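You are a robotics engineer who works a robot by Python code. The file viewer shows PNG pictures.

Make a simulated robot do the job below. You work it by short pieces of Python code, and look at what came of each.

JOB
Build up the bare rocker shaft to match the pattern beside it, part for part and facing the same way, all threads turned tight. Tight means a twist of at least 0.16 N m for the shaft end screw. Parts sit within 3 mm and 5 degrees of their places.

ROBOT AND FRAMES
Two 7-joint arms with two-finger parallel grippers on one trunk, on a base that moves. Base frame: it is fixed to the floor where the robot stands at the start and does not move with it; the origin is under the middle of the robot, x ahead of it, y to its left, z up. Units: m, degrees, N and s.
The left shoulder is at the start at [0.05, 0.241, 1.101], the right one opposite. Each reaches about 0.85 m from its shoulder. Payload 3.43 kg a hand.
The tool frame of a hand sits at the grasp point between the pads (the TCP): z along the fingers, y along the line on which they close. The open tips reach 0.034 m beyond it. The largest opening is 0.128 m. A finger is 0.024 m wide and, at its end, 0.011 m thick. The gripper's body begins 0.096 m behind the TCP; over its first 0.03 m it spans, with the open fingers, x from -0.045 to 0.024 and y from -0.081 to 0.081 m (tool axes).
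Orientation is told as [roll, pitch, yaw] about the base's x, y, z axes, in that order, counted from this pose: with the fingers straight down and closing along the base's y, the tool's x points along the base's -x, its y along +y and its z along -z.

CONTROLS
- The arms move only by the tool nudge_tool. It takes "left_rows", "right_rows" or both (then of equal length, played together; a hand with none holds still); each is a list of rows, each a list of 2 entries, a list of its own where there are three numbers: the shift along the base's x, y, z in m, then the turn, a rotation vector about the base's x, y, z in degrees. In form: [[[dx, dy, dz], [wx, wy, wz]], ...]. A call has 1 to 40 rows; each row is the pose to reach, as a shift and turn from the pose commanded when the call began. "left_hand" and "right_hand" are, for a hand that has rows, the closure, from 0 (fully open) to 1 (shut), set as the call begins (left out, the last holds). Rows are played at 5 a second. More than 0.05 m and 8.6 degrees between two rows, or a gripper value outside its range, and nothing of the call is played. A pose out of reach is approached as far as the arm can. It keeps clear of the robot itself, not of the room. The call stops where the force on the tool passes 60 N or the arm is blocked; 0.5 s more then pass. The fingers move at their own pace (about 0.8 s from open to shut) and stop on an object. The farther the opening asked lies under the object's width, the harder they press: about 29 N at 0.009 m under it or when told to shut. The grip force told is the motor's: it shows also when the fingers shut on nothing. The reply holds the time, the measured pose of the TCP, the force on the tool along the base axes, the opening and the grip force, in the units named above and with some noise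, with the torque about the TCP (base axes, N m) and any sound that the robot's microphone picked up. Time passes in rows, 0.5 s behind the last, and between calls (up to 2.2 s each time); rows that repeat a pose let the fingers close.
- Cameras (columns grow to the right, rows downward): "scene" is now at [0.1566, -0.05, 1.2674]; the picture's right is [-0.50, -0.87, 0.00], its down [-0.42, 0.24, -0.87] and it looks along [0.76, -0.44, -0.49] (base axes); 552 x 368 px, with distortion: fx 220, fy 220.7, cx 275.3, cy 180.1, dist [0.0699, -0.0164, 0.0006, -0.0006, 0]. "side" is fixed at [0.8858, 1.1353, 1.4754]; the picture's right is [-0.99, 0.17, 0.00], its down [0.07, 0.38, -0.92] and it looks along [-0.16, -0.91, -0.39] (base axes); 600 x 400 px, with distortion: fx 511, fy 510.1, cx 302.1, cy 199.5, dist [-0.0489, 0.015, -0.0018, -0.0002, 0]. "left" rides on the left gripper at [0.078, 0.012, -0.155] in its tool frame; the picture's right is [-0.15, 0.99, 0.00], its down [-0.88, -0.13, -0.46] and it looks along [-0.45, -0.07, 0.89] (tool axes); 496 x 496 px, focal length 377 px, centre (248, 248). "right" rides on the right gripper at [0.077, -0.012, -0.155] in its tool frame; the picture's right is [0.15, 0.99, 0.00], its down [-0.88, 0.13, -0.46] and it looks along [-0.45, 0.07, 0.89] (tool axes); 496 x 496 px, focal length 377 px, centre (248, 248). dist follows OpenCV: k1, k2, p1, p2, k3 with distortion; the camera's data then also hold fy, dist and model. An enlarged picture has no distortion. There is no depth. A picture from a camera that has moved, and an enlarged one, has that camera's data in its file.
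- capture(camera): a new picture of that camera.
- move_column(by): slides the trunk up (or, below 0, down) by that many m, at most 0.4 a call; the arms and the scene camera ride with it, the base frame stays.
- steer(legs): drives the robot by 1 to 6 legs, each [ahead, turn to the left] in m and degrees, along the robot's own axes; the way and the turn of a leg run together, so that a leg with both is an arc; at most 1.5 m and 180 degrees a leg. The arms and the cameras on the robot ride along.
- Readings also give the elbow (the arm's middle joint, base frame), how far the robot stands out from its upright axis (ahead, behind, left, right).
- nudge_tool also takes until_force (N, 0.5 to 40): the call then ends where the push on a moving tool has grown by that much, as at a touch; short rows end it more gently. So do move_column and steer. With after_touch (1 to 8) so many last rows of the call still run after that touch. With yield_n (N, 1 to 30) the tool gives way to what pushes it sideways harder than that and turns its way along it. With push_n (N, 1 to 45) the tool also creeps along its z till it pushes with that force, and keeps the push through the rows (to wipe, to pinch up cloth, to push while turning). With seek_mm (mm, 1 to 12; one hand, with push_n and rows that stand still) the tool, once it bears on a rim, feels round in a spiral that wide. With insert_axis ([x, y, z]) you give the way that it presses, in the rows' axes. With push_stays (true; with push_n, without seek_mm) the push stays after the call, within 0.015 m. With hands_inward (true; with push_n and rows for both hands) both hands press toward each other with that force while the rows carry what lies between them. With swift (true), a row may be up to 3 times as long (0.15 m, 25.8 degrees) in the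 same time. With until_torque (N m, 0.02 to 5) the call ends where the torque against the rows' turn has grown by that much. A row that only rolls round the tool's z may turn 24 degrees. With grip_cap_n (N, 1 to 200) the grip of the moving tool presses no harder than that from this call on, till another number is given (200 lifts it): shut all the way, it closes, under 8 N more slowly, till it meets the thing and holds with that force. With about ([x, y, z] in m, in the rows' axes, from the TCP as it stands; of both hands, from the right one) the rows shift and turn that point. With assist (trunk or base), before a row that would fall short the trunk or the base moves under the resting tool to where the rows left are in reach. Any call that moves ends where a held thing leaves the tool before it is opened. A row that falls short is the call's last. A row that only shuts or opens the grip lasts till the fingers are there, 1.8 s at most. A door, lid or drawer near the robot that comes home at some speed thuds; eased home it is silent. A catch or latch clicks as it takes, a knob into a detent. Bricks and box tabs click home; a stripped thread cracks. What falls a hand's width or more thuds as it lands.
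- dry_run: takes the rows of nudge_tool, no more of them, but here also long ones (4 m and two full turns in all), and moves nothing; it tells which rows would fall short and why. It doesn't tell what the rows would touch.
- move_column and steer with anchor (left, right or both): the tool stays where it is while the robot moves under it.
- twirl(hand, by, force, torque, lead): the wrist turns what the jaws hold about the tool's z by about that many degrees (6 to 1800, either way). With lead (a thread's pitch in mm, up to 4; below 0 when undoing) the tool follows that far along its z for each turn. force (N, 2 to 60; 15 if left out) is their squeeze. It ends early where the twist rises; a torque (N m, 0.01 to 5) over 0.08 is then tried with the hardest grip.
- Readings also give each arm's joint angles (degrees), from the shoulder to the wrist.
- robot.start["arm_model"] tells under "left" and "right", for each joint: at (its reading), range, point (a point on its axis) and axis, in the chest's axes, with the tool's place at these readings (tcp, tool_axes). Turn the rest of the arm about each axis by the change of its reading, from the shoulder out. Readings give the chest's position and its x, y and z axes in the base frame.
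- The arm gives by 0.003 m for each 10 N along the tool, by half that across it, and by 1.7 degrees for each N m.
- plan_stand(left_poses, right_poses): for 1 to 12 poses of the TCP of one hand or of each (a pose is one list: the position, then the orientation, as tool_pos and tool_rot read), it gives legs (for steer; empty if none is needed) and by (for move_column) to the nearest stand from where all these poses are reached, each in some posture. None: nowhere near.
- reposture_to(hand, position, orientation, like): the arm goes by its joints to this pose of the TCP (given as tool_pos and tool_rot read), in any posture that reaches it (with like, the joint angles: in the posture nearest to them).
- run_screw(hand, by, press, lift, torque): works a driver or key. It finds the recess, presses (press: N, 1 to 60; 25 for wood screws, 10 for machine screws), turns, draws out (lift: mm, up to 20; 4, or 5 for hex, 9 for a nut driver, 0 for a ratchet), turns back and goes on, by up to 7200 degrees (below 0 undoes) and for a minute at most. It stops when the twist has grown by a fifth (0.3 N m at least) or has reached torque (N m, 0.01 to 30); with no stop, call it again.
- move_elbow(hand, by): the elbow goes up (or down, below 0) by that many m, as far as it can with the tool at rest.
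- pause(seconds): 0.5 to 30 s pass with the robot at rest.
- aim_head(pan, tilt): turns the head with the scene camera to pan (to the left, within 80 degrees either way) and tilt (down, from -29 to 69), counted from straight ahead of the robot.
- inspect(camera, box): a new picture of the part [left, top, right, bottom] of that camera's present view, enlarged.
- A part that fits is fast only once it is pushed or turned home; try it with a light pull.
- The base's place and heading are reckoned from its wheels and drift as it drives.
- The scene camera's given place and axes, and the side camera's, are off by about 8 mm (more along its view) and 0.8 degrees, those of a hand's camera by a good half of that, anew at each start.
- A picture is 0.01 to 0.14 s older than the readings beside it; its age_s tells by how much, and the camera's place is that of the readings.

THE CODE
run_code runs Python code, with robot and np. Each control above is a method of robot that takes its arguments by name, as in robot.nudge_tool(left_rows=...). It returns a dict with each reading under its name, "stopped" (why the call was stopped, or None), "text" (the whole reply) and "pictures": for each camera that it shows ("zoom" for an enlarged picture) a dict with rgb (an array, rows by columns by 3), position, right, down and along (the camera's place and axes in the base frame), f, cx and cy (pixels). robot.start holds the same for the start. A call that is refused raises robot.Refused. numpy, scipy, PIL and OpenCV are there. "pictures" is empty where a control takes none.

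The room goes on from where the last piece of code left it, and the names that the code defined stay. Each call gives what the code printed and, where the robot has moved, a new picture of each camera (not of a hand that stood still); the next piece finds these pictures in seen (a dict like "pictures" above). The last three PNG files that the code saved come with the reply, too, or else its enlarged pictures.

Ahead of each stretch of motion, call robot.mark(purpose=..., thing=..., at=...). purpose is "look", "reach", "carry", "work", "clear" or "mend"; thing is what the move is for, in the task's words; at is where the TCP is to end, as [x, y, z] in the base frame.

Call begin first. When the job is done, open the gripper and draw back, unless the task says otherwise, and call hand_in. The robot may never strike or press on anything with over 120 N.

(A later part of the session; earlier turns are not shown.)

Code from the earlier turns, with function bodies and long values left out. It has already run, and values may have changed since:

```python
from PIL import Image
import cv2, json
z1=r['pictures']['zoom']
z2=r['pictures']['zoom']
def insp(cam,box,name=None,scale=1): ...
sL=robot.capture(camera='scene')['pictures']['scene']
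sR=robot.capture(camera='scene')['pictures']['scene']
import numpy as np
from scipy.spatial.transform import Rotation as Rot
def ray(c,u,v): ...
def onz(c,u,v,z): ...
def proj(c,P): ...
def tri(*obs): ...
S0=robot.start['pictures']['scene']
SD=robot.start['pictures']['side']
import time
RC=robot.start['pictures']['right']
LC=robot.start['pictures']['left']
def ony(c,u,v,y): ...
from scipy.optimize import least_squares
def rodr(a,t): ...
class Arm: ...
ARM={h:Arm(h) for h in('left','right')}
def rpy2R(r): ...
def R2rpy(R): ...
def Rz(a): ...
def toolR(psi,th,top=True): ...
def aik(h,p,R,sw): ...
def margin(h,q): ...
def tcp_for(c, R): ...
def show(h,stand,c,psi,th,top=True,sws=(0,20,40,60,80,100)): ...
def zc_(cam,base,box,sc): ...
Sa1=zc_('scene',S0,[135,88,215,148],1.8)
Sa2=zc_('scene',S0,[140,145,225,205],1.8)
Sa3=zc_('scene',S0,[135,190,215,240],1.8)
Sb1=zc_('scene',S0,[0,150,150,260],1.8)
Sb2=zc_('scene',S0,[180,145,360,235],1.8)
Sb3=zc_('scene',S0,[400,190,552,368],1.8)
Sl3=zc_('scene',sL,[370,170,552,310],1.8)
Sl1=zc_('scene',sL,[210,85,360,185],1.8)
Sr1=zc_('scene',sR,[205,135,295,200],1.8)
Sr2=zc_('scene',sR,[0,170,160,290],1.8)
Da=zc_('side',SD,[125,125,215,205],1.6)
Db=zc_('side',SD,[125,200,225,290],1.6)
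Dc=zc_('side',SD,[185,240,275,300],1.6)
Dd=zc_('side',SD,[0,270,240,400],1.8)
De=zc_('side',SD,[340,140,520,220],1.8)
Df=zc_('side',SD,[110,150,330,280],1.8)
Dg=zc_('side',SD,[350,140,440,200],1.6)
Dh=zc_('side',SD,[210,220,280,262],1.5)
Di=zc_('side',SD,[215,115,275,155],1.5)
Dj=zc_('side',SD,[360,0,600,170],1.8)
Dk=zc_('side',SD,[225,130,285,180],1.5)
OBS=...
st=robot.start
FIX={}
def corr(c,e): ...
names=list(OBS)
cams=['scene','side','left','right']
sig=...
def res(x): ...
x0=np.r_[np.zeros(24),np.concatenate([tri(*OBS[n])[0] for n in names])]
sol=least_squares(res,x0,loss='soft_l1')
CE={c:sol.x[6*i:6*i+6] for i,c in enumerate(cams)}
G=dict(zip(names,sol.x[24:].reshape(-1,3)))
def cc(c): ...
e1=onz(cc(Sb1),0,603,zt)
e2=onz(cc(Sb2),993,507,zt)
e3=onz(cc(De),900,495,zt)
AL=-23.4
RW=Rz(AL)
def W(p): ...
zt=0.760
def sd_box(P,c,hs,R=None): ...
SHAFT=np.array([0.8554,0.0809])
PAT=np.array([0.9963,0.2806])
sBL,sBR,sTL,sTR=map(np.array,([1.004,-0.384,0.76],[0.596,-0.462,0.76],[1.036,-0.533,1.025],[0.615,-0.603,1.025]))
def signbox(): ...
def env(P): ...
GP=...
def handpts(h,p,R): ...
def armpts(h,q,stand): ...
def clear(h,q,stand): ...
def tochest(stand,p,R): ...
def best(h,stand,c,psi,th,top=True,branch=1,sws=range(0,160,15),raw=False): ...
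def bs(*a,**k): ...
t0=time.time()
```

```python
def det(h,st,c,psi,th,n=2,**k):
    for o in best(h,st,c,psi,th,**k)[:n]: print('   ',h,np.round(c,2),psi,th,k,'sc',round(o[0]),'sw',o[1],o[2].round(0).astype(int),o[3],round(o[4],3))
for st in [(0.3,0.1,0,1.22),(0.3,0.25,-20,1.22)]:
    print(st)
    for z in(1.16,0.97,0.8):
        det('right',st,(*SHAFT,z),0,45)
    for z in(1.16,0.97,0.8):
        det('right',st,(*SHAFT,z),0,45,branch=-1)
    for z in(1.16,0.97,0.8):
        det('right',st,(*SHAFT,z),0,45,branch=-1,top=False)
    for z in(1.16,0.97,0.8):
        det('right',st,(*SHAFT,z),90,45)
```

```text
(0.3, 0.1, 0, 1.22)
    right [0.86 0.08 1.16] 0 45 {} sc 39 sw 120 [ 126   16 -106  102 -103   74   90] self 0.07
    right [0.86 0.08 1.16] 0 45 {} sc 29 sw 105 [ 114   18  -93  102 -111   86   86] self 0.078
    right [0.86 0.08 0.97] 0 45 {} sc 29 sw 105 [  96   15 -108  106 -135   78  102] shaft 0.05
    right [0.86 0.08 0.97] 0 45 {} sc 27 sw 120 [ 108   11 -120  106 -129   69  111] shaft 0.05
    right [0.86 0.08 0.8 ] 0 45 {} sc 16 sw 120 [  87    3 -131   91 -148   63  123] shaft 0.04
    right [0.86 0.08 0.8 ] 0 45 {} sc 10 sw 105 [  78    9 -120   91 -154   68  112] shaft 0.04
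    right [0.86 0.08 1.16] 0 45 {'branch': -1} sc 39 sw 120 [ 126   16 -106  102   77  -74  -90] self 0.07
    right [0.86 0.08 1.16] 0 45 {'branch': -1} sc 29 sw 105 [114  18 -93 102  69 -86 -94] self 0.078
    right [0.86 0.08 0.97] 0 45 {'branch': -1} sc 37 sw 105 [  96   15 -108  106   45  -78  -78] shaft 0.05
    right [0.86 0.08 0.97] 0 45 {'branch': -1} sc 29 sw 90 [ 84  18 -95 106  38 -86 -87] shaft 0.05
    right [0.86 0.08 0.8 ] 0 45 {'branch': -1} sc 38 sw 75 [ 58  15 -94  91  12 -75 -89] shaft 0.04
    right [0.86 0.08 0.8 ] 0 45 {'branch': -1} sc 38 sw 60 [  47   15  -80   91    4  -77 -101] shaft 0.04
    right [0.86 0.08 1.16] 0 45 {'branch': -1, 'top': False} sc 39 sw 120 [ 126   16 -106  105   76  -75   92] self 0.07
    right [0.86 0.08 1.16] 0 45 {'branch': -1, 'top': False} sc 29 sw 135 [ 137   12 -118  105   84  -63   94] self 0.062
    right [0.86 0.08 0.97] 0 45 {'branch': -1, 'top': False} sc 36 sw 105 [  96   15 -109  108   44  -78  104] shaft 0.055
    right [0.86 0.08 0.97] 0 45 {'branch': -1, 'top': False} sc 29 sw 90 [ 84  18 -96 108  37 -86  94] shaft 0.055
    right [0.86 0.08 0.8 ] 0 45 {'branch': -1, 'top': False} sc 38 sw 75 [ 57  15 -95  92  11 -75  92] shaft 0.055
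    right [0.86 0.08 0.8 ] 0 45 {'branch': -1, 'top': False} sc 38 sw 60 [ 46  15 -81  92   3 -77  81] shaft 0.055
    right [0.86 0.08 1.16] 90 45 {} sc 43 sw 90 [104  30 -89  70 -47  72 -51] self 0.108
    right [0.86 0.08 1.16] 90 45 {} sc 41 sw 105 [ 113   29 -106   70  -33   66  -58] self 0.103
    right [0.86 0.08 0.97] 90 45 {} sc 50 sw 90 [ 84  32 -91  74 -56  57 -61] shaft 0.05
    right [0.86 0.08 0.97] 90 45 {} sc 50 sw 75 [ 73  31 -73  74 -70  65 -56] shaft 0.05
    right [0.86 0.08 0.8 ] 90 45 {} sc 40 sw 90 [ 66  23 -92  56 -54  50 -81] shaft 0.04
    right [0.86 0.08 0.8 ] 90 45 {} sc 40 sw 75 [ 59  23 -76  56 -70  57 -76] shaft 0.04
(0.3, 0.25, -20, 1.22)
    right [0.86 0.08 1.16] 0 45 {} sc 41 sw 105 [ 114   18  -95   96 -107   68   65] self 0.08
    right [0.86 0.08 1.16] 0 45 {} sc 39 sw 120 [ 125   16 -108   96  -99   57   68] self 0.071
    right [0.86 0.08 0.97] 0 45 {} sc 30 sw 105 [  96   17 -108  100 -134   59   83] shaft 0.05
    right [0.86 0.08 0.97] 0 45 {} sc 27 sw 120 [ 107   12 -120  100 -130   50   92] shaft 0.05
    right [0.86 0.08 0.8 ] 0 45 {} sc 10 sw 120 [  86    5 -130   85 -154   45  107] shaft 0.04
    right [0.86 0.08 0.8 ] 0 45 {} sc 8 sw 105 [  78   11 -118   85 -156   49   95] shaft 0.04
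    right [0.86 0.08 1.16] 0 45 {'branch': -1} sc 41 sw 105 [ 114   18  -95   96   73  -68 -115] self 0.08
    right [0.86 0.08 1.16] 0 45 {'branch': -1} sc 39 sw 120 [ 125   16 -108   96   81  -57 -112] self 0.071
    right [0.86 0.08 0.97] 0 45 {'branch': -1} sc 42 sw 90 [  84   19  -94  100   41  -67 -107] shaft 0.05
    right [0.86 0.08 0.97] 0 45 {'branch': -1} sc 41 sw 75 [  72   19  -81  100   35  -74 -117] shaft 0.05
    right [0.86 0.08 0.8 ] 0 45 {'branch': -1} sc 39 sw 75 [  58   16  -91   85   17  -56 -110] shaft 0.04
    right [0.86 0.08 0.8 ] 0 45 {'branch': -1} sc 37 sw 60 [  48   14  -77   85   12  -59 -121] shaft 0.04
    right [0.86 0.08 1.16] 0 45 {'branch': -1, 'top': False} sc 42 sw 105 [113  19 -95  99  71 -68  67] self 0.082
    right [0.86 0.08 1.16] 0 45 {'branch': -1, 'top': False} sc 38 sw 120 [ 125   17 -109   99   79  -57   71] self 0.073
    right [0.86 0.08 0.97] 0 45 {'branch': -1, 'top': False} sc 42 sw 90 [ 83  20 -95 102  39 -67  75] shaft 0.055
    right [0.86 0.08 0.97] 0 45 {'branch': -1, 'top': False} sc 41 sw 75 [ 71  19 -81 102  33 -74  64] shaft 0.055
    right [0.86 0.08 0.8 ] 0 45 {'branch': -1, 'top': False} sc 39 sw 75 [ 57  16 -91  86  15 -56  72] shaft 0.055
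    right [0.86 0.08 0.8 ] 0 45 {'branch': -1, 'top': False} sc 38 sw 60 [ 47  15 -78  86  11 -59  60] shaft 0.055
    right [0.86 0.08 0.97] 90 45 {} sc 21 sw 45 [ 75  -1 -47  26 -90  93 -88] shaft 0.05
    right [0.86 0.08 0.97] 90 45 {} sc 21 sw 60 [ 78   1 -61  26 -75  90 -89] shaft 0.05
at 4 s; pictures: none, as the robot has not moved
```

```python
def tcp_for(c,R):  # part centre c 6 mm above the lowest finger corner (camera side is below)
    return np.array(c)-np.array([0,0,0.006])-0.034*R[:,2]-0.012*R[:,0]
K=dict(top=False,branch=-1,sws=range(15,170,15))
TASK={'side':[((*SHAFT,z),90) for z in(1.16,0.97,0.8)],'front':[((*SHAFT,z),0) for z in(1.16,0.97,0.8)],'diag':[((*SHAFT,z),50) for z in(1.16,0.97,0.8)],
'w1':[((0.82,0.311,0.784),25)],'w2':[((0.80,0.273,0.784),0)],'sp1':[((0.892,0.376,0.77),60)],'blu1':[((0.818,0.542,0.77),0)],'redA':[((1.183,0.206,0.77),95)],'pedA':[((1.206,0.045,0.77),75)],
'redB':[((1.052,-0.2,0.77),90)],'sp2':[((1.142,-0.229,0.77),15)],'lsp':[((0.88,-0.062,0.77),45)],'oil':[((0.80,-0.285,0.77),35)],'redC':[((0.703,-0.80,0.77),-32)],'redD':[((0.297,-0.817,0.77),-51)],'blu2':[((0.88,-0.812,0.77),-7)]}
print(' '*22,' '.join('%5s'%k for k in TASK))
for st in [(0.30,-0.1,0),(0.36,-0.12,0),(0.42,-0.14,0),(0.5,-0.15,0),(0.6,-0.15,0),(0.35,0,0),(0.35,0,20),(0.35,-0.1,30),(0.42,-0.05,30),(0.4,0.1,0),(0.4,0.1,25),(0.45,0.15,45),(0.52,0,45),(0.55,0.1,20),(0.6,0.14,0)]:
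    print('%22s'%str(st),' '.join('%5d'%min(max(bs('right',st+(Z,),c,psi,40,**K) for Z in(1.22,1.12)) for c,psi in v) for v in TASK.values()))
```

```text
side front  diag    w1    w2   sp1  blu1  redA  pedA  redB   sp2   lsp   oil  redC  redD  blu2
        (0.3, -0.1, 0)    16     0    23   -99   -99   -99   -99   -99   -99   -99   -99    45    37    53    30    26
      (0.36, -0.12, 0)    22   -99    22   -99   -99   -99   -99   -99   -99   -99    27    43    26    46    29    52
      (0.42, -0.14, 0)    23   -99    19   -99   -99   -99   -99   -99   -99    25    41    42    17    37    25    52
       (0.5, -0.15, 0)    25   -99    15   -99   -99   -99   -99   -99   -99    34    34    30     8    32    25    43
       (0.6, -0.15, 0)    22   -99   -45   -99   -99   -99   -99   -99     7    24    28   -11   -35    25    15    27
          (0.35, 0, 0)    30    22    32   -99   -99   -99   -99   -99   -99   -99    23    48    34    52    37   -99
         (0.35, 0, 20)    29    26    19    15     7    15   -99   -99   -99    10    55    31    26    39    12   -99
      (0.35, -0.1, 30)    29    28    24     7   -99   -99   -99   -99   -99    41    52    29    15    37    16    16
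     (0.42, -0.05, 30)    18    23     6    13     5     5   -99   -99     7    46    53    16     6    27   -99   -21
         (0.4, 0.1, 0)    29    22    19    10     3    10   -99   -99   -99   -99    46    37    38    24   -99   -99
        (0.4, 0.1, 25)    18     1   -99    29    12    29   -99   -99   -99    30    56    22    28   -99   -99   -99
      (0.45, 0.15, 45)     0   -99   -99    15     2    28     9     2     7    25    47     7    14   -99   -99   -99
         (0.52, 0, 45)   -99   -99   -99    11     0     3   -99     2     7    28    32     4   -99   -99   -99   -99
       (0.55, 0.1, 20)   -99   -99   -99   -12   -53     2   -99     2     7    45    43     7     8   -99   -99   -99
        (0.6, 0.14, 0)   -99   -99   -99   -83   -99     0   -99     2     7    43    50    10    23   -99   -99   -99
at 4 s; pictures: none, as the robot has not moved
```

```python
TASK['w2']=[((0.80,0.273,0.784),20)]; TASK['col']=[((0.804,0.229,0.78),35)]
keys=['side','front','diag','w1','w2','col','sp1','redB','sp2','lsp','oil','redC','redD','blu2']
print(' '*26,' '.join('%5s'%k for k in keys))
for st in [(0.35,0,20),(0.37,-0.02,20),(0.37,-0.02,26),(0.35,0.0,26),(0.37,0.02,20),(0.37,-0.05,22)]:
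  for Z in(1.10,1.16,1.22):
    print('%26s'%str(st+(Z,)),' '.join('%5d'%min(bs('right',st+(Z,),c,psi,40,**K) for c,psi in TASK[k]) for k in keys))
st=(0.37,-0.02,22,1.18)
for k in keys:
    print(k)
    for c,psi in TASK[k]: det('right',st,c,psi,40,n=1,**K)
```

```text
side front  diag    w1    w2   col   sp1  redB   sp2   lsp   oil  redC  redD  blu2
        (0.35, 0, 20, 1.1)    29    21    20    15    18    33    15    18    55    17    10    28    11   -99
       (0.35, 0, 20, 1.16)    29    24    18    14    18    34    12   -99    54    23    17    38    13   -99
       (0.35, 0, 20, 1.22)    29    26    19    12    16    32     5   -99    48    31    26    39    12   -99
    (0.37, -0.02, 20, 1.1)    29    22    19    10    13    29    12    37    56    14     5    23    11   -99
   (0.37, -0.02, 20, 1.16)    29    25    17     9    13    29     8    27    56    20    12    37    14   -99
   (0.37, -0.02, 20, 1.22)    29    26    18     5    11    28     0   -99    51    29    21    40    14   -99
    (0.37, -0.02, 26, 1.1)    29    19    14    17    19    33    17    38    52     9     4    28     5   -99
   (0.37, -0.02, 26, 1.16)    28    22    12    17    20    33    17    38    56    16    11    32     5   -99
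   (0.37, -0.02, 26, 1.22)    29    24    12    15    18    34    14    22    53    25    20    34   -99   -99
      (0.35, 0.0, 26, 1.1)    29    17    15    22    24    34    20    33    57    13    10    30     4   -99
     (0.35, 0.0, 26, 1.16)    29    20    13    21    24    38    21    19    56    19    16    32     2   -99
     (0.35, 0.0, 26, 1.22)    29    23    13    19    23    39    19   -99    51    28    25    33   -99   -99
     (0.37, 0.02, 20, 1.1)    29    18    15    18    19    33    16    31    57    13    10    32     4   -99
    (0.37, 0.02, 20, 1.16)    29    21    13    17    20    35    18    15    55    19    17    36   -99   -99
    (0.37, 0.02, 20, 1.22)    29    22    13    15    19    35    15   -99    51    28    26    32   -99   -99
    (0.37, -0.05, 22, 1.1)    29    24    21     6    10    26     7    38    46    14     1    22    13     0
   (0.37, -0.05, 22, 1.16)    29    27    19     5     9    26     1    36    57    20     9    36    15    -4
   (0.37, -0.05, 22, 1.22)    29    27    20     1     5    25   -99    17    50    28    18    39    16   -99
side
    right [0.86 0.08 1.16] 90 40 {'top': False, 'branch': -1, 'sws': range(15, 170, 15)} sc 43 sw 90 [117  49 -90 101 121 -67 -14] self 0.144
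    right [0.86 0.08 0.97] 90 40 {'top': False, 'branch': -1, 'sws': range(15, 170, 15)} sc 30 sw 105 [ 110   52 -115  112  110  -39  -19] shaft 0.03
    right [0.86 0.08 0.8 ] 90 40 {'top': False, 'branch': -1, 'sws': range(15, 170, 15)} sc 30 sw 90 [ 66  50 -90 102  84 -37 -21] shaft 0.03
front
    right [0.86 0.08 1.16] 0 40 {'top': False, 'branch': -1, 'sws': range(15, 170, 15)} sc 26 sw 135 [ 144   15 -112  105  100  -83  102] self 0.074
    right [0.86 0.08 0.97] 0 40 {'top': False, 'branch': -1, 'sws': range(15, 170, 15)} sc 28 sw 120 [ 115   14 -115  116   70  -85  125] shaft 0.036
    right [0.86 0.08 0.8 ] 0 40 {'top': False, 'branch': -1, 'sws': range(15, 170, 15)} sc 28 sw 105 [  85   13 -118  107   42  -87  129] shaft 0.036
diag
    right [0.86 0.08 1.16] 50 40 {'top': False, 'branch': -1, 'sws': range(15, 170, 15)} sc 28 sw 90 [114  44 -79 116  88 -79  49] self 0.134
    right [0.86 0.08 0.97] 50 40 {'top': False, 'branch': -1, 'sws': range(15, 170, 15)} sc 16 sw 45 [ 44  29 -38 128  41 -98  32] shaft 0.032
    right [0.86 0.08 0.8 ] 50 40 {'top': False, 'branch': -1, 'sws': range(15, 170, 15)} sc 26 sw 15 [  7  11 -23 118  14 -79   1] shaft 0.032
w1
    right [0.82 0.31 0.78] 25 40 {'top': False, 'branch': -1, 'sws': range(15, 170, 15)} sc 12 sw 75 [ 64 -11 -95  68  26 -76  88] self 0.017
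w2
    right [0.8  0.27 0.78] 20 40 {'top': False, 'branch': -1, 'sws': range(15, 170, 15)} sc 15 sw 75 [ 63  -8 -97  78  24 -85  96] self 0.022
col
    right [0.8  0.23 0.78] 35 40 {'top': False, 'branch': -1, 'sws': range(15, 170, 15)} sc 31 sw 60 [ 51   8 -84  96  13 -81  74] self 0.044
sp1
    right [0.89 0.38 0.77] 60 40 {'top': False, 'branch': -1, 'sws': range(15, 170, 15)} sc 11 sw 75 [ 65 -12 -89  41  51 -39  27] self 0.018
redB
    right [ 1.05 -0.2   0.77] 90 40 {'top': False, 'branch': -1, 'sws': range(15, 170, 15)} sc 27 sw 45 [ 48  41 -20  32  82 -86 -97] sign 0.046
sp2
    right [ 1.14 -0.23  0.77] 15 40 {'top': False, 'branch': -1, 'sws': range(15, 170, 15)} sc 54 sw 45 [ 26  40 -12  71  37 -54   5] bench 0.088
lsp
    right [ 0.88 -0.06  0.77] 45 40 {'top': False, 'branch': -1, 'sws': range(15, 170, 15)} sc 22 sw 15 [ -9  11   4 122  26 -76 -19] self 0.061
oil
    right [ 0.8  -0.28  0.77] 35 40 {'top': False, 'branch': -1, 'sws': range(15, 170, 15)} sc 15 sw 30 [-29   1  49 129  53 -81 -48] self 0.033
redC
    right [ 0.7  -0.8   0.77] -32 40 {'top': False, 'branch': -1, 'sws': range(15, 170, 15)} sc 37 sw 30 [-29  30  93  67  52 -65 -39] sign 0.042
redD
    right [ 0.3  -0.82  0.77] -51 40 {'top': False, 'branch': -1, 'sws': range(15, 170, 15)} sc 12 sw 30 [-54  20 131  34  66 -70 -73] self 0.084
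blu2
at 4 s; pictures: none, as the robot has not moved
```

```python
S=dict(robot.start)
def upd(r):
    for k,v in r.items():
        if k not in('pictures','text'): S[k]=v
    return r
def brief(r=None,h='right'):
    if r is not None:
        extra=[l for l in r['text'].split('\n') if l.split(':')[0] not in robot.start]
        print('stopped',r['stopped'],extra)
    print('t',S['time_s'],'pos',S[h+'_tool_pos'],'rot',S[h+'_tool_rot'],'F',S[h+'_contact_force'],'M',S[h+'_moment'],'w',S[h+'_grip_width'],S[h+'_gripper_force'])
    print('  q',S[h+'_joint angles'],'elb',S[h+'_elbow'],'base',S['robot x, y, heading'],'chest',S['chest position'])
qp=np.array([0,14,-20,14,-20,14,-50.])
p,R=ARM['left'].fk(qp); pp=p+np.array(S['chest position']); print(pp,R2rpy(R))
robot.mark(purpose='clear',thing='idle left arm out of the way of the rocker shaft',at=pp.round(3).tolist())
try:
    r=upd(robot.reposture_to(hand='left',position=pp.tolist(),orientation=R2rpy(R).tolist(),like=qp.tolist())); brief(r,'left'); print(S['stands out'])
except robot.Refused as e: print('refused',e)
```

```text
[0.2128 0.3599 0.2902] [ 23.5572   0.7177 -93.3816]
stopped None []
t 12.1 pos [0.213, 0.3597, 0.2894] rot [23.7, 0.8, -93.2] F [-0.1, -0.1, -0.7] M [0.02, 0.01, 0.02] w 0.128 0.0
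  q [-0.1, 13.5, -16.9, 13.9, -23.1, 14.1, -49.8] elb [0.0662, 0.3087, 0.7974] base [-0.0022, -0.0014, 0.0] chest [0.0001, -0.0007, 1.1005]
[0.413, 0.28, 0.461, 0.472]
at 12 s; pictures: scene, left, side
```

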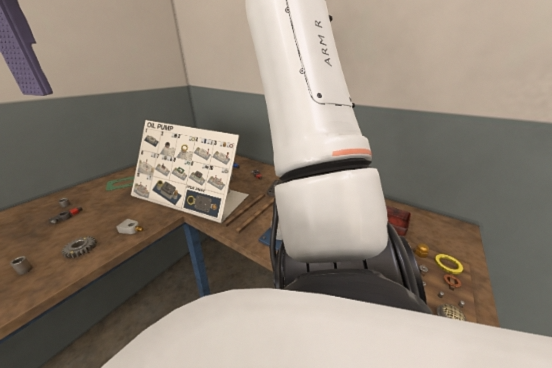

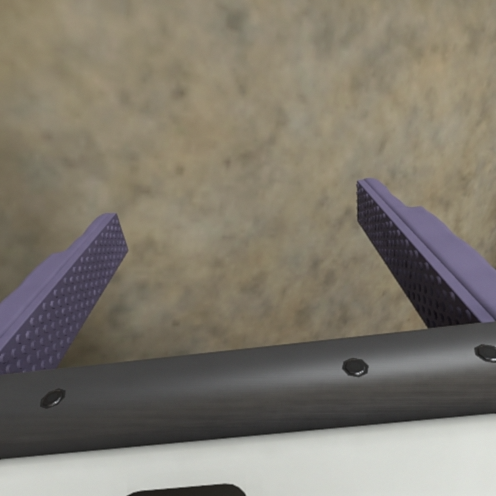

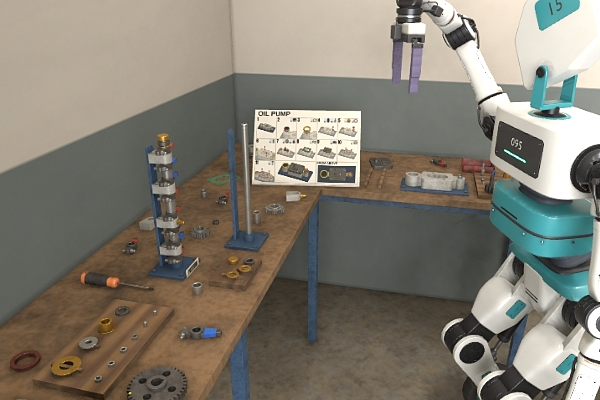

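```python
# base(odometry) frame -> room frame: room = Rz(WA) @ base + WT
WA=23.4; WT=np.zeros(3)
def b2w(p): return Rz(WA)@np.array(p)+WT
def w2b(p): return Rz(-WA)@(np.array(p)-WT)
def stand():
    c=b2w(S['chest position']); ax=np.array(S['chest axes']); return (c[0],c[1],S['robot x, y, heading'][2]+WA,c[2])
def simlegs(st,legs):
    x,y,h=st[:3]; path=[(x,y,h)]
    for d,a in legs:
        for i in range(20):
            h+=a/40; x+=d/20*np.cos(np.radians(h)); y+=d/20*np.sin(np.radians(h)); h+=a/40; path.append((x,y,h))
    return np.array(path)
def scurve(goal,sgn=1):
    st=stand(); D=np.hypot(goal[0]-st[0],goal[1]-st[1])
    def f(v):
        e=simlegs(st,[(v[0],v[1]),(v[2],goal[2]-st[2]-v[1])])[-1]; return [e[0]-goal[0],e[1]-goal[1],0.1*(v[0]-v[2])]
    v=least_squares(f,[sgn*D/2,0,sgn*D/2],x_scale=[1,100,1]).x
    return [[round(float(v[0]),3),round(float(v[1]),1)],[round(float(v[2]),3),round(float(goal[2]-st[2]-v[1]),1)]]
MST=(0.36,-0.01,22)
legs=scurve(MST); print(stand(),legs,simlegs(stand(),legs)[::5])
robot.mark(purpose='reach',thing='brass washer, by way of the stand at the rocker shaft',at=w2b((0.80,-0.10,1.34)).round(3).tolist())
upd(robot.aim_head(pan=-12,tilt=40))
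upd(robot.move_column(by=0.09))
r=upd(robot.steer(legs=legs)); brief(r); print(stand(),S['stands out'])
```

```text
(np.float64(0.0003697789860127445), np.float64(-0.0006027134489153087), 23.4, np.float64(1.1004999999999998)) [[0.185, -49.1], [0.185, 47.7]] [[  0.0004  -0.0006  23.4   ]
 [  0.0445   0.0131  11.125 ]
 [  0.0904   0.0171  -1.15  ]
 [  0.1362   0.0113 -13.425 ]
 [  0.1797  -0.0042 -25.7   ]
 [  0.2232  -0.0198 -13.775 ]
 [  0.2689  -0.0261  -1.85  ]
 [  0.315   -0.0228  10.075 ]
 [  0.3594  -0.01    22.    ]]
stopped None []
t 20.6 pos [0.6943, -0.3953, 1.341] rot [0.0, 0.0, -0.7] F [-0.2, 0.0, 0.8] M [0.01, 0.0, -0.02] w 0.1281 0.1
  q [-17.9, 146.6, 54.1, 78.4, 142.7, -113.5, 37.0] elb [0.4677, -0.5454, 1.4416] base [0.3315, -0.1434, -0.8] chest [0.3313, -0.1456, 1.191]
(np.float64(0.361876840365527), np.float64(-0.0020499773322848656), 22.599999999999998, np.float64(1.1909999999999998)) [0.413, 0.28, 0.462, 0.472]
at 21 s; pictures: scene, right, left, side
```

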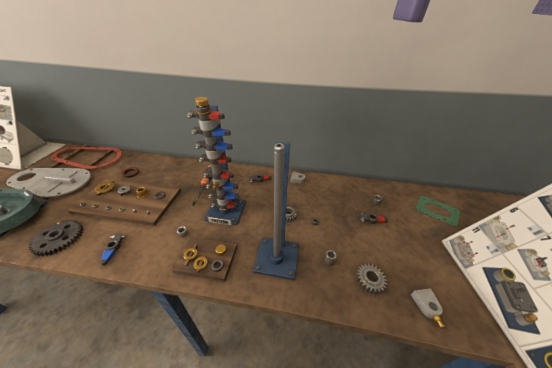

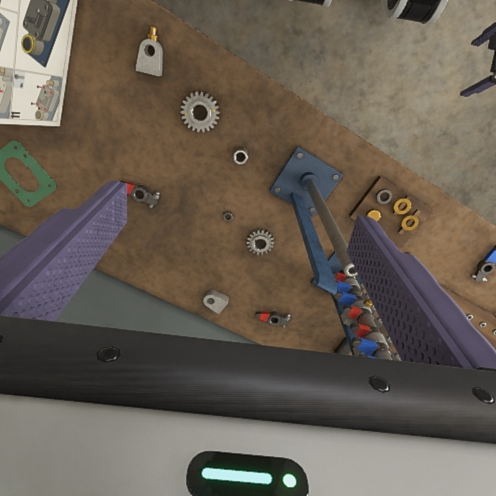

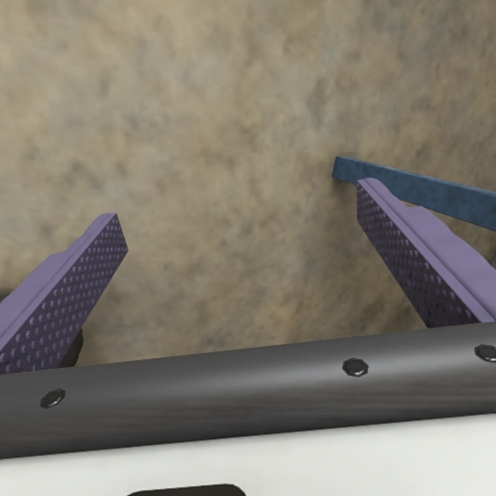

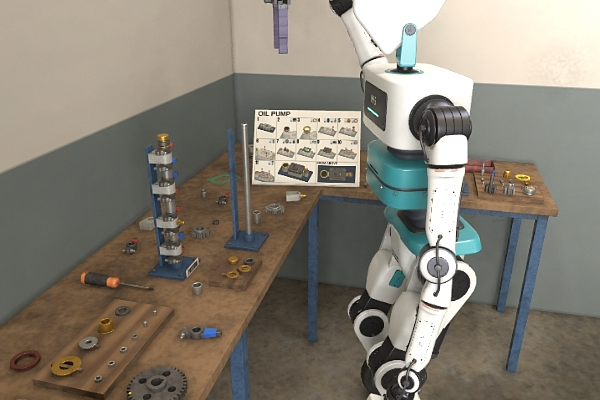

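```python
def snap(cam,box=None,name=None,sc=1.0):
    if box is None: z=dict(robot.capture(camera=cam)['pictures'][cam])
    else: z=dict(robot.inspect(camera=cam,box=[int(round(b)) for b in box])['pictures']['zoom'])
    z['name']=cam; z['S']=dict(S)
    if sc!=1:
        z['rgb']=cv2.resize(z['rgb'],None,fx=sc,fy=sc,interpolation=cv2.INTER_CUBIC); z['f']*=sc; z['cx']=(z['cx']+.5)*sc-.5; z['cy']=(z['cy']+.5)*sc-.5
        if 'fy' in z: z['fy']*=sc
    if name: Image.fromarray(z['rgb']).save(name)
    return z
H1=snap('right',[262,135,432,305],'a.png',2)
H2=snap('right',[110,15,280,185],'b.png',2)
H3=snap('right',[120,170,300,350],'c.png',2)
```

```text
at 21 s; pictures: a.png, b.png, c.png
```

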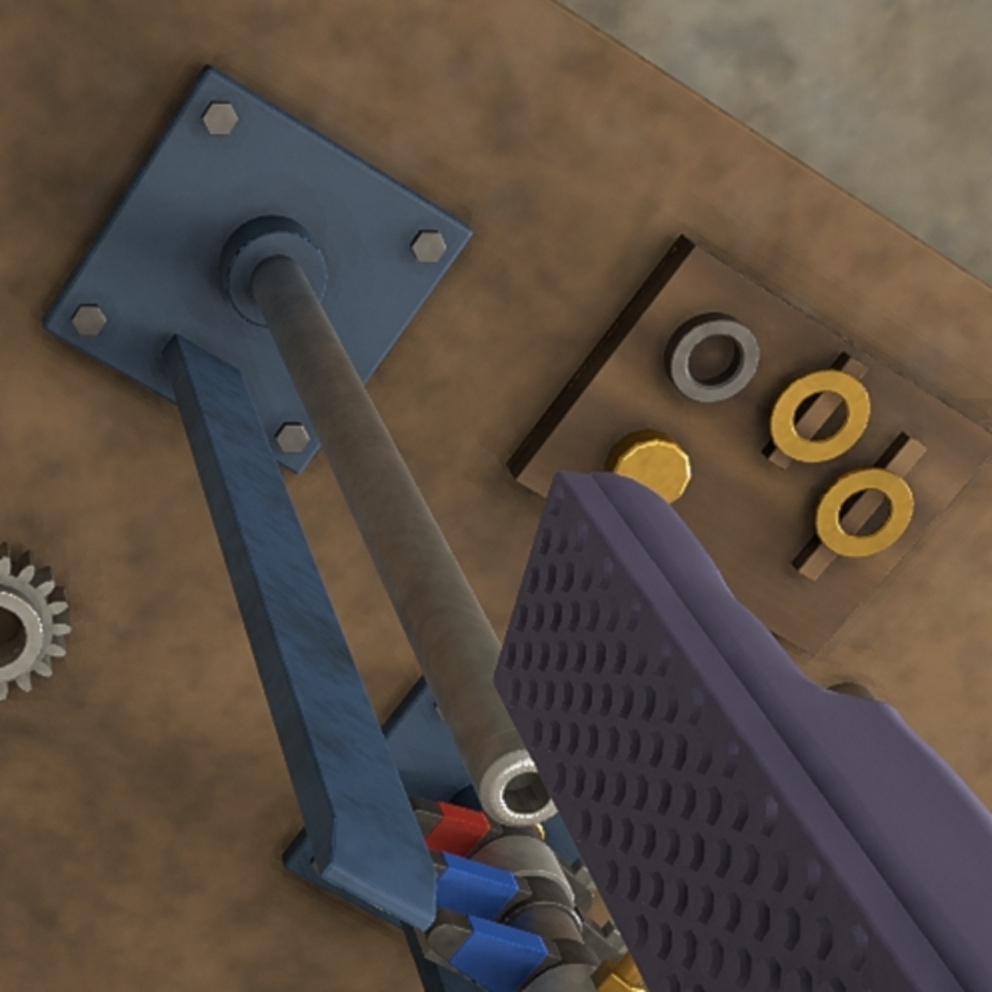

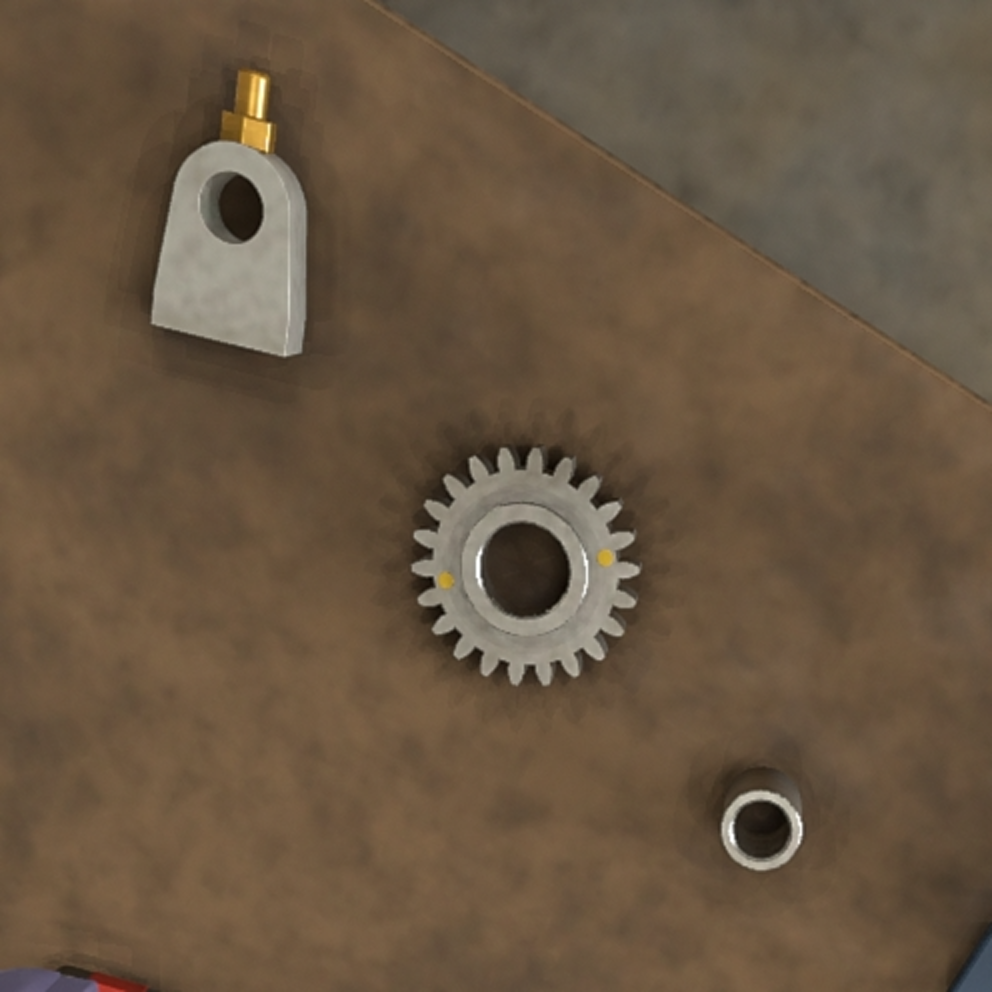

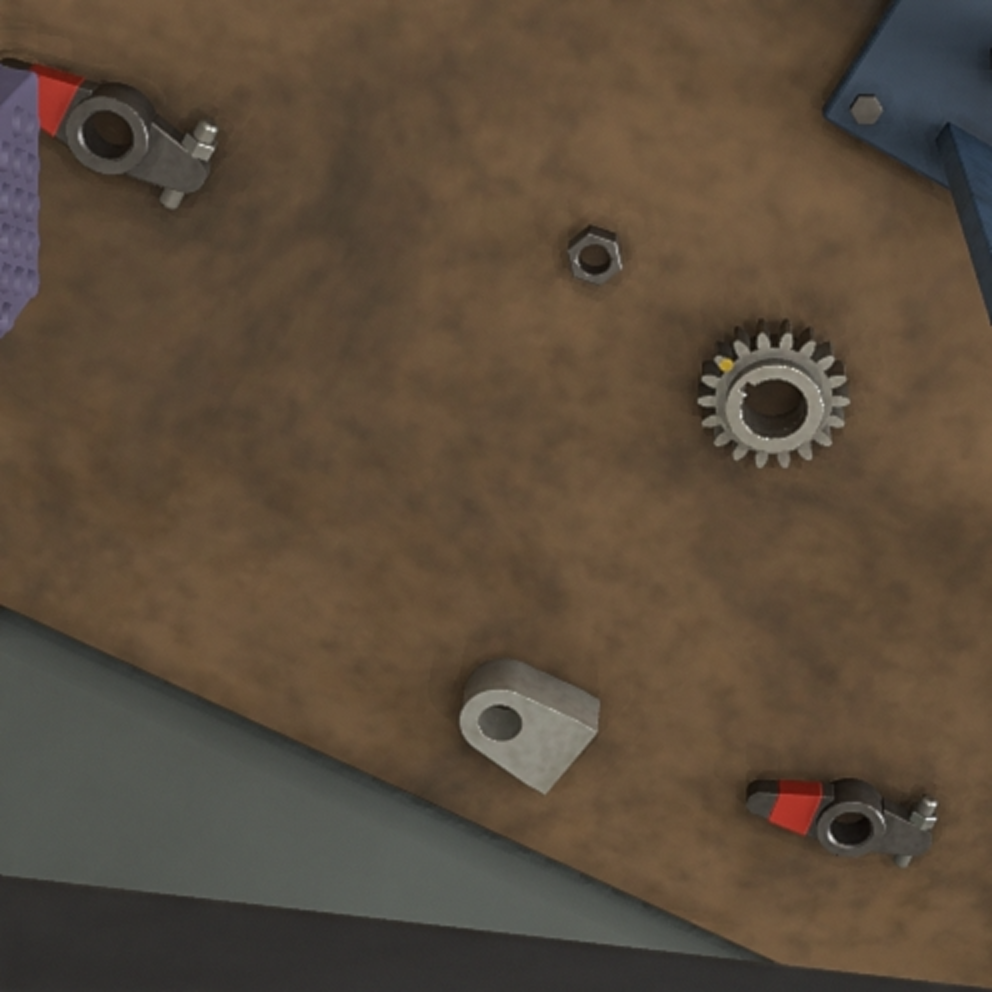

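```python
C1=snap('scene',[165,195,305,288],'a.png',2)
C2=snap('scene',[180,90,310,190],'b.png',2)
C3=snap('scene',[280,185,480,335],'c.png',2)
```

```text
at 21 s; pictures: a.png, b.png, c.png
```

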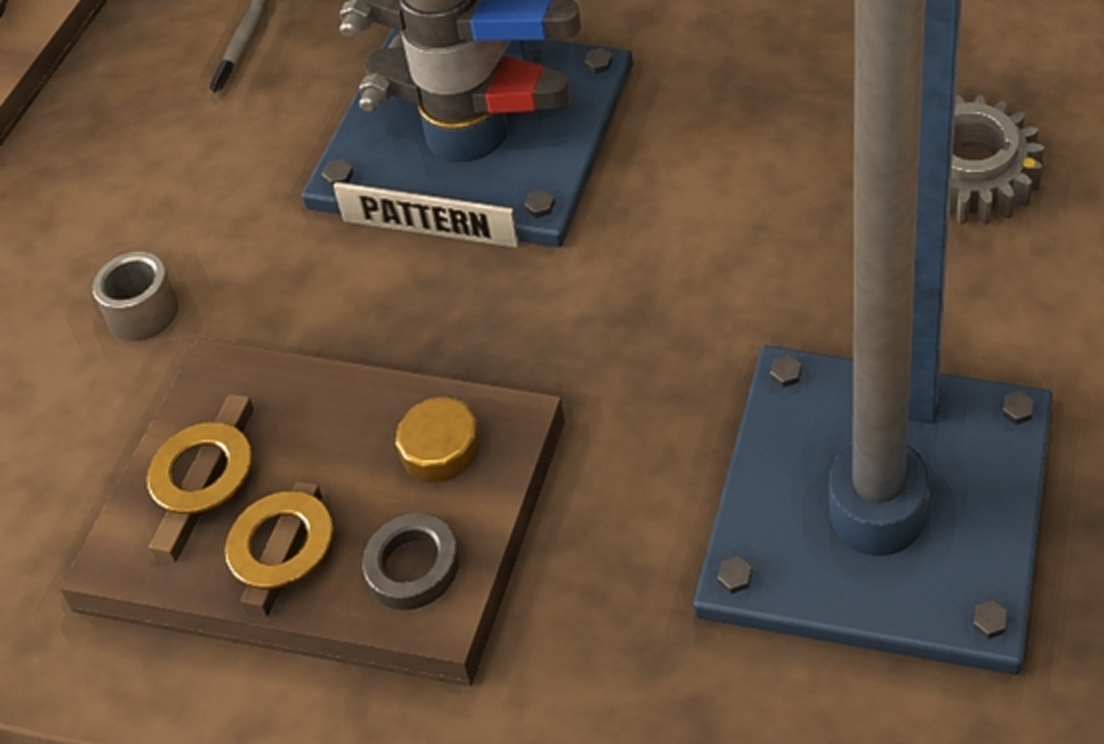

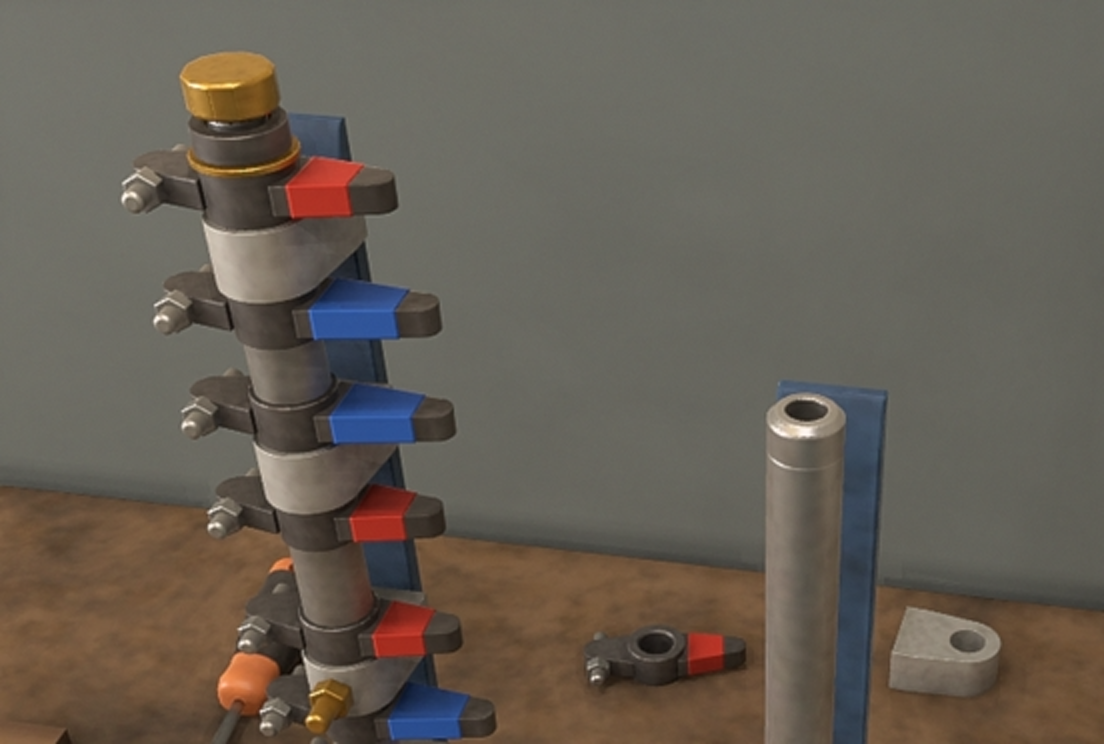

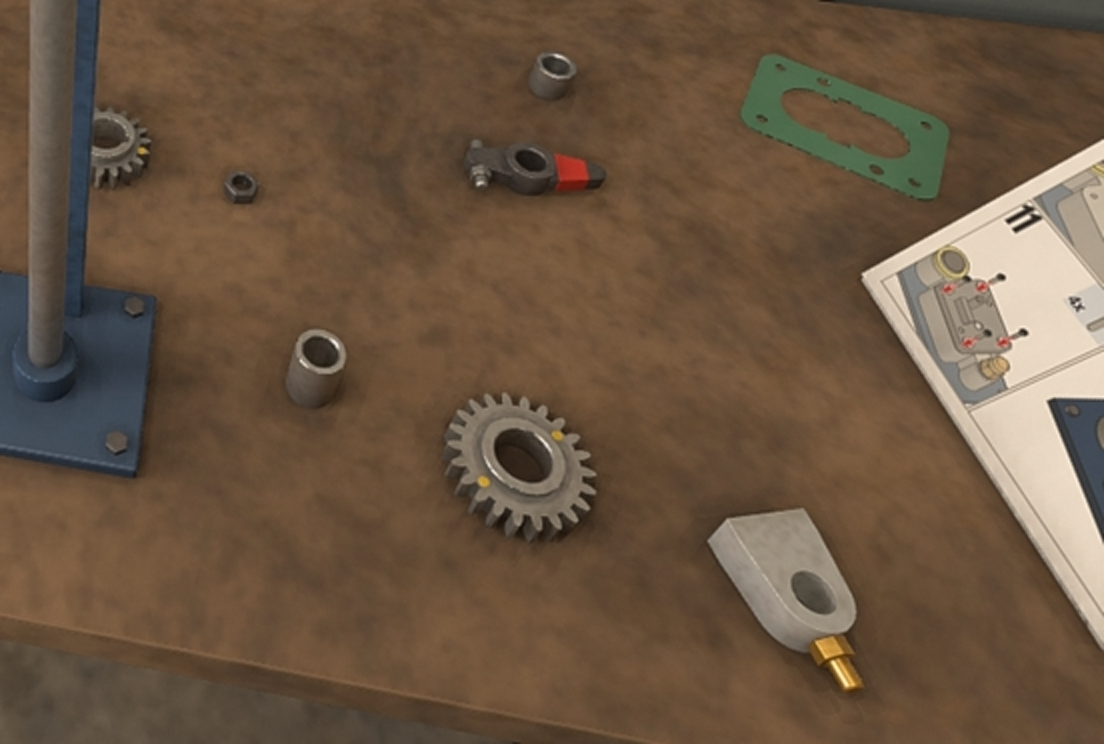

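```python
F1=snap('right',[70,165,160,255],None,1); F2=snap('right',[320,195,410,285],None,1)
Image.fromarray(np.hstack([F1['rgb'],F2['rgb']])).save('a.png')
def toolpose(s=None,h='right'):
    s=s or S; return np.array(s[h+'_tool_pos']),rpy2R(s[h+'_tool_rot'])
p,R=toolpose()
for F,sg in((F1,-1),(F2,1)):
    print([proj(F,p+R@np.array([x,sg*0.064,0.034])).round(1) for x in(0.012,-0.012)])
M=np.stack([F1['right'],F1['down'],F1['along']],1); print(R.T@(F1['position']-p),'\n',R.T@M)
p0,R0=toolpose(robot.start); M0=np.stack([RC['right'],RC['down'],RC['along']],1); print(R0.T@(RC['position']-p0),'\n',R0.T@M0)
for i in range(3):
    r=robot.capture(camera='right'); print(r['pictures']['right']['position'],r['pictures']['right']['along'],r.get('right_tool_pos'))
```

```text
[array([330.8,  97.7]), array([330.1, 330.3])]
[array([274.9, 115.2]), array([207.4, 329.4])]
[ 0.0787 -0.0122 -0.1547] 
 [[ 0.1441 -0.8813 -0.4499]
 [ 0.9896  0.1283  0.0658]
 [-0.0003 -0.4548  0.8906]]
[ 0.0771 -0.011  -0.1551] 
 [[ 0.1477 -0.8794 -0.4527]
 [ 0.989   0.1319  0.0665]
 [ 0.0013 -0.4576  0.8892]]
[ 0.6155 -0.4065  1.4957] [ 0.4507  0.0603 -0.8906] None
[ 0.6155 -0.4065  1.4957] [ 0.4507  0.0603 -0.8906] None
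[ 0.6155 -0.4065  1.4957] [ 0.4507  0.0603 -0.8906] None
at 21 s; pictures: a.png
```

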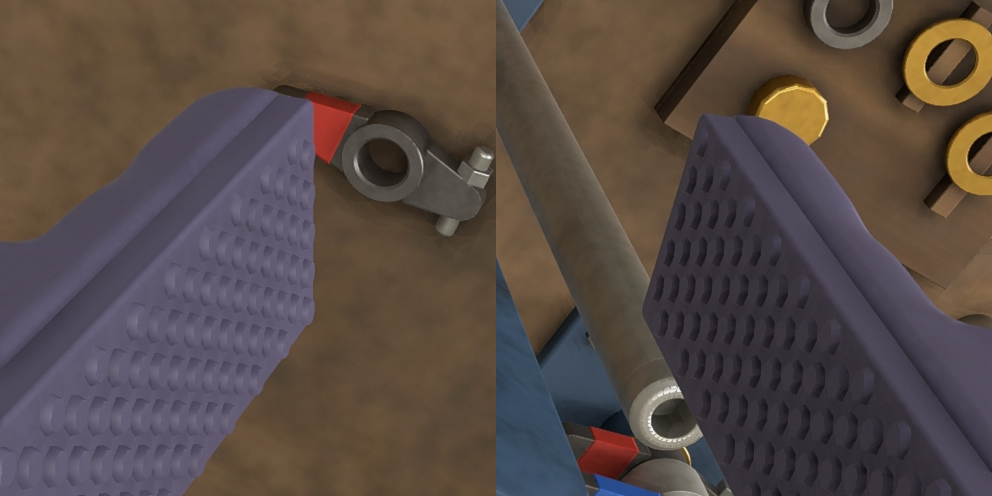

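```python
add={'sFR':[(H1,220,118),(C1,990,617),(C3,117,440)],'sFL':[(H1,429,246),(C1,734,571)],'sBR':[(H1,89,320),(H3,866,110),(C1,1018,404),(C3,135,304),(Sb2,358,379),(Sl3,881,476)],'sBL':[(H1,292,437),(C1,785,367)],
'collar':[(H1,715,360),(C1,409,554)],'w2':[(H1,820,417),(C1,278,539)],'w1':[(H1,865,512),(C1,199,466)],'screw':[(H1,654,473),(C1,436,430)],'trayFR':[(H1,694,247),(C1,470,666)],'trayFL':[(C1,62,588)],
'trayBR':[(H1,516,480),(C1,560,396),(Sa3,810,203)],'shaft':[(H1,527,790),(C2,806,408)],'pedoil':[(H2,231,207),(C3,814,592)],'gear':[(H2,524,570),(C3,523,454)],'lspacer':[(H2,762,830),(C3,321,351)],
'redB':[(H3,106,135),(C3,529,159)],'nut':[(H3,596,260),(C3,240,182),(Df,521,383)],'pedA':[(H3,499,722),(C2,967,640)],'redA':[(H3,849,828),(C2,656,641)],'pFL':[(C1,338,170)],'pFR':[(C1,539,201)],'pBR':[(C1,598,58),(Sa2,667,420)],
'spacer1':[(C1,128,277)],'patscrew':[(C2,228,70)],'spacer2':[(C3,555,65)]}
for k,v in add.items(): OBS.setdefault(k,[]); OBS[k]=OBS[k]+v
for c in(H1,H2,H3,C1,C2,C3,F1,F2): c['st']=1
# nominal mount of right camera (mean of readings)
def camM(c):
    M=np.stack([c['right'],c['down'],c['along']],1); U,_,Vt=np.linalg.svd(M); return U@Vt
MT=np.array([0.0775,-0.0116,-0.155]); MR=Rot.from_matrix([R.T@camM(F1),R0.T@camM(RC)]).mean().as_matrix()
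def tool_from_cam(c):
    Rt=camM(c)@MR.T; return np.array(c['position'])-Rt@MT,Rt
pt,Rt=tool_from_cam(F1)
TIPS=[(pt+Rt@np.array([x,sg*0.064,0.034]),F,u,v) for F,sg,x,u,v in[(F1,-1,.012,313,98),(F1,-1,-.012,315,323),(F2,1,.012,208,112),(F2,1,-.012,145,316)]]
def move2d(c,d):  # camera given in a drifted frame -> world
    Rr=Rz(np.degrees(d[2])); e=dict(c); e.update(position=Rr@np.array(c['position'])+np.r_[d[:2],0],right=Rr@c['right'],down=Rr@c['down'],along=Rr@c['along']); return e
names=list(OBS)
def res(x,show=False):
    E={c:x[6*i:6*i+6] for i,c in enumerate(cams)}; d=x[24:27]; P=x[27:].reshape(-1,3); r=[]; cache={}
    def C(c):
        if id(c) not in cache:
            e=corr(c,E[c['name']]); cache[id(c)]=move2d(e,d) if c.get('st') else e
        return cache[id(c)]
    for n,p in zip(names,P):
        for c,u,v in OBS[n]:
            e=(proj(C(c),p)-(u,v)); r+=list(e/1.5)
            if show and np.abs(e).max()>2.5: print(n,c['name'],c.get('st'),e.round(1))
    for p,ob in FIX.values():
        for c,u,v in ob: r+=list((proj(C(c),p)-(u,v))/3)
    for p,c,u,v in TIPS:
        e=proj(corr(c,E['right']),p)-(u,v); r+=list(e/6)
        if show: print('tip',e.round(1))
    for c in cams: r+=list(E[c]/sig[c])
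    r+=list(d/[.01,.01,.02])
    g=dict(zip(names,P))
    for a,b in [('sFL','sFR'),('sFL','sBL'),('sFL','sBR'),('sFL','pFR'),('sFL','pFL'),('sFL','pBR'),('sFL','obolt'),('bFL','bFR'),('bFR','bBR'),('redA','redB'),('redA','blue1'),('spacer1','spacer2'),('pedA','pedoil'),('trayFL','trayFR'),('trayBR','trayFR')]: r.append((g[a][2]-g[b][2])/0.0005)
    return np.array(r)
x0=np.r_[np.concatenate([CE[c] for c in cams]),0,0,0,np.concatenate([G[n] if n in G else tri(*OBS[n])[0] for n in names])]
sol=least_squares(res,x0,loss='soft_l1',x_scale='jac'); print(np.sqrt(np.mean(sol.fun**2))); res(sol.x,True)
CE={c:sol.x[6*i:6*i+6] for i,c in enumerate(cams)}; DR=sol.x[24:27]; G=dict(zip(names,sol.x[27:].reshape(-1,3)))
for c in cams: print(c,CE[c][:3],np.degrees(CE[c][3:]))
print('drift',DR[:2],np.degrees(DR[2]))
print('ang',np.degrees(np.arctan2(*(G['sFL']+G['sBL']+G['trayFL']-G['sFR']-G['sBR']-G['trayFR'])[1::-1])),np.degrees(np.arctan2(*(G['sBR']+G['sBL']-G['sFR']-G['sFL'])[1::-1])))
for n in names: print(n,W(G[n]))
```

```text
0.6194604319654878
trayFL scene None [ 4.2 -0. ]
trayFR scene None [2.6 0.6]
trayFR right 1 [ 0.7 -3.6]
trayFR scene 1 [-4.7 -1.6]
sFL right None [-0.6  3.1]
redA scene None [-3.   0.2]
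tip [5.7 1.1]
tip [ 3.1 -1.2]
tip [-2.4 -1.1]
tip [-1.2  0.4]
scene [0.0054 0.0047 0.0138] [-0.3149  0.3856 -0.2674]
side [-0.0001 -0.0047  0.007 ] [ 0.0128 -0.3276 -0.1645]
left [0.0015 0.0007 0.0006] [-0.0941  0.3679 -0.0506]
right [ 0.0036  0.0002 -0.0095] [0.1017 0.04   0.0123]
drift [ 0.0036 -0.0031] -0.4994891704191862
ang 66.58187046050936 -23.4893033148877
trayFL [0.7734 0.3399 0.7735]
trayFR [0.7731 0.2008 0.7732]
patscrew [0.9935 0.2807 1.1382]
pFR [0.9597 0.2376 0.772 ]
pFL [0.9599 0.3239 0.7719]
bFL [0.9036 0.7646 0.7733]
bFR [0.903  0.4755 0.7733]
bBR [1.0619 0.4761 0.7734]
sFL [0.82   0.1239 0.7719]
sFR [0.82   0.0379 0.7719]
sBL [0.901  0.1238 0.7716]
corner [ 0.7338 -0.4115  0.7562]
st1 [ 0.5704 -0.4525  0.771 ]
st2 [ 0.5145 -0.451   0.7717]
obolt [ 0.4253 -0.4744  0.772 ]
lspacer [ 0.8766 -0.0614  0.7947]
gear [ 0.8476 -0.1644  0.7775]
shaft [0.8532 0.081  1.1271]
spacer2 [ 1.1385 -0.227   0.78  ]
redB [ 1.0498 -0.1984  0.7759]
pedoil [ 0.8004 -0.2836  0.7826]
redA [1.1794 0.2063 0.7759]
pedA [1.2026 0.0464 0.7826]
spacer1 [0.8892 0.3757 0.78  ]
blue1 [0.8152 0.5411 0.7759]
w1 [0.818  0.3109 0.7843]
w2 [0.7981 0.2728 0.7842]
screw [0.8449 0.2357 0.7856]
collar [0.8009 0.2287 0.7833]
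sBR [0.9011 0.0378 0.772 ]
trayBR [0.8734 0.2014 0.7731]
nut [ 1.005  -0.0179  0.7677]
pBR [1.041  0.238  0.7719]
at 21 s; pictures: none, as the robot has not moved
```

```python
# room = Rz(WA)@odo + WT  (for the present stand)
WA=23.4+np.degrees(DR[2]); WT=RW.T@np.r_[DR[:2],0]
GW={n:W(G[n]) for n in names}
def camw(c,fr=None):
    e=corr(c,CE[c['name']])
    if c['name']=='side': a,t=23.4,np.zeros(3)
    else: a,t=fr or c.get('fr',(WA,WT))
    Rr=Rz(a); e.update(position=Rr@e['position']+t,right=Rr@e['right'],down=Rr@e['down'],along=Rr@e['along']); return e
for c in(H1,H2,H3,C1,C2,C3,F1,F2): c['fr']=(WA,WT.copy())
def ortho(c,ctr,half=0.05,res=0.0002,grid=0.01,ang=0):
    n=int(2*half/res); u=(np.arange(n)-(n-1)/2)*res
    U,V=np.meshgrid(u,u)   # picture: up = +X', left = +Y'
    L=np.stack([-V,-U,0*U],-1).reshape(-1,3)@Rz(ang).T+np.array(ctr)
    uv=proj(camw(c),L).reshape(n,n,2).astype(np.float32)
    im=cv2.remap(c['rgb'],uv[...,0],uv[...,1],cv2.INTER_CUBIC)
    if grid:
        k=int(half/grid)
        for i in range(-k,k+1):
            for j in range(-k,k+1):
                x=int(round((n-1)/2+i*grid/res)); y=int(round((n-1)/2+j*grid/res)); cv2.drawMarker(im,(x,y),(0,255,0) if i or j else (255,255,0),cv2.MARKER_CROSS,5,1)
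    return im
A1=snap('right',[235,275,318,358]); A2=snap('right',[108,10,191,93]); A3=snap('right',[455,225,496,300]); A4=snap('right',[350,170,433,253]); A5=snap('scene',[85,222,140,277]); A6=snap('right',[180,260,263,343]);A7=snap('scene',[345,188,405,243])
for c in(A1,A2,A3,A4,A5,A6,A7): c['fr']=(WA,WT.copy())
top=np.hstack([ortho(A1,GW['redA'],0.06,0.00025),ortho(A5,GW['blue1'],0.06,0.00025),ortho(A7,GW['redB'],0.06,0.00025)])
bot=np.hstack([ortho(A2,GW['pedoil'],0.06,0.00025),ortho(A6,GW['pedA'],0.06,0.00025),ortho(A4,GW['w2'],0.06,0.00025)])
Image.fromarray(np.vstack([top,bot])).save('a.png')
```

```text
at 21 s; pictures: a.png
```

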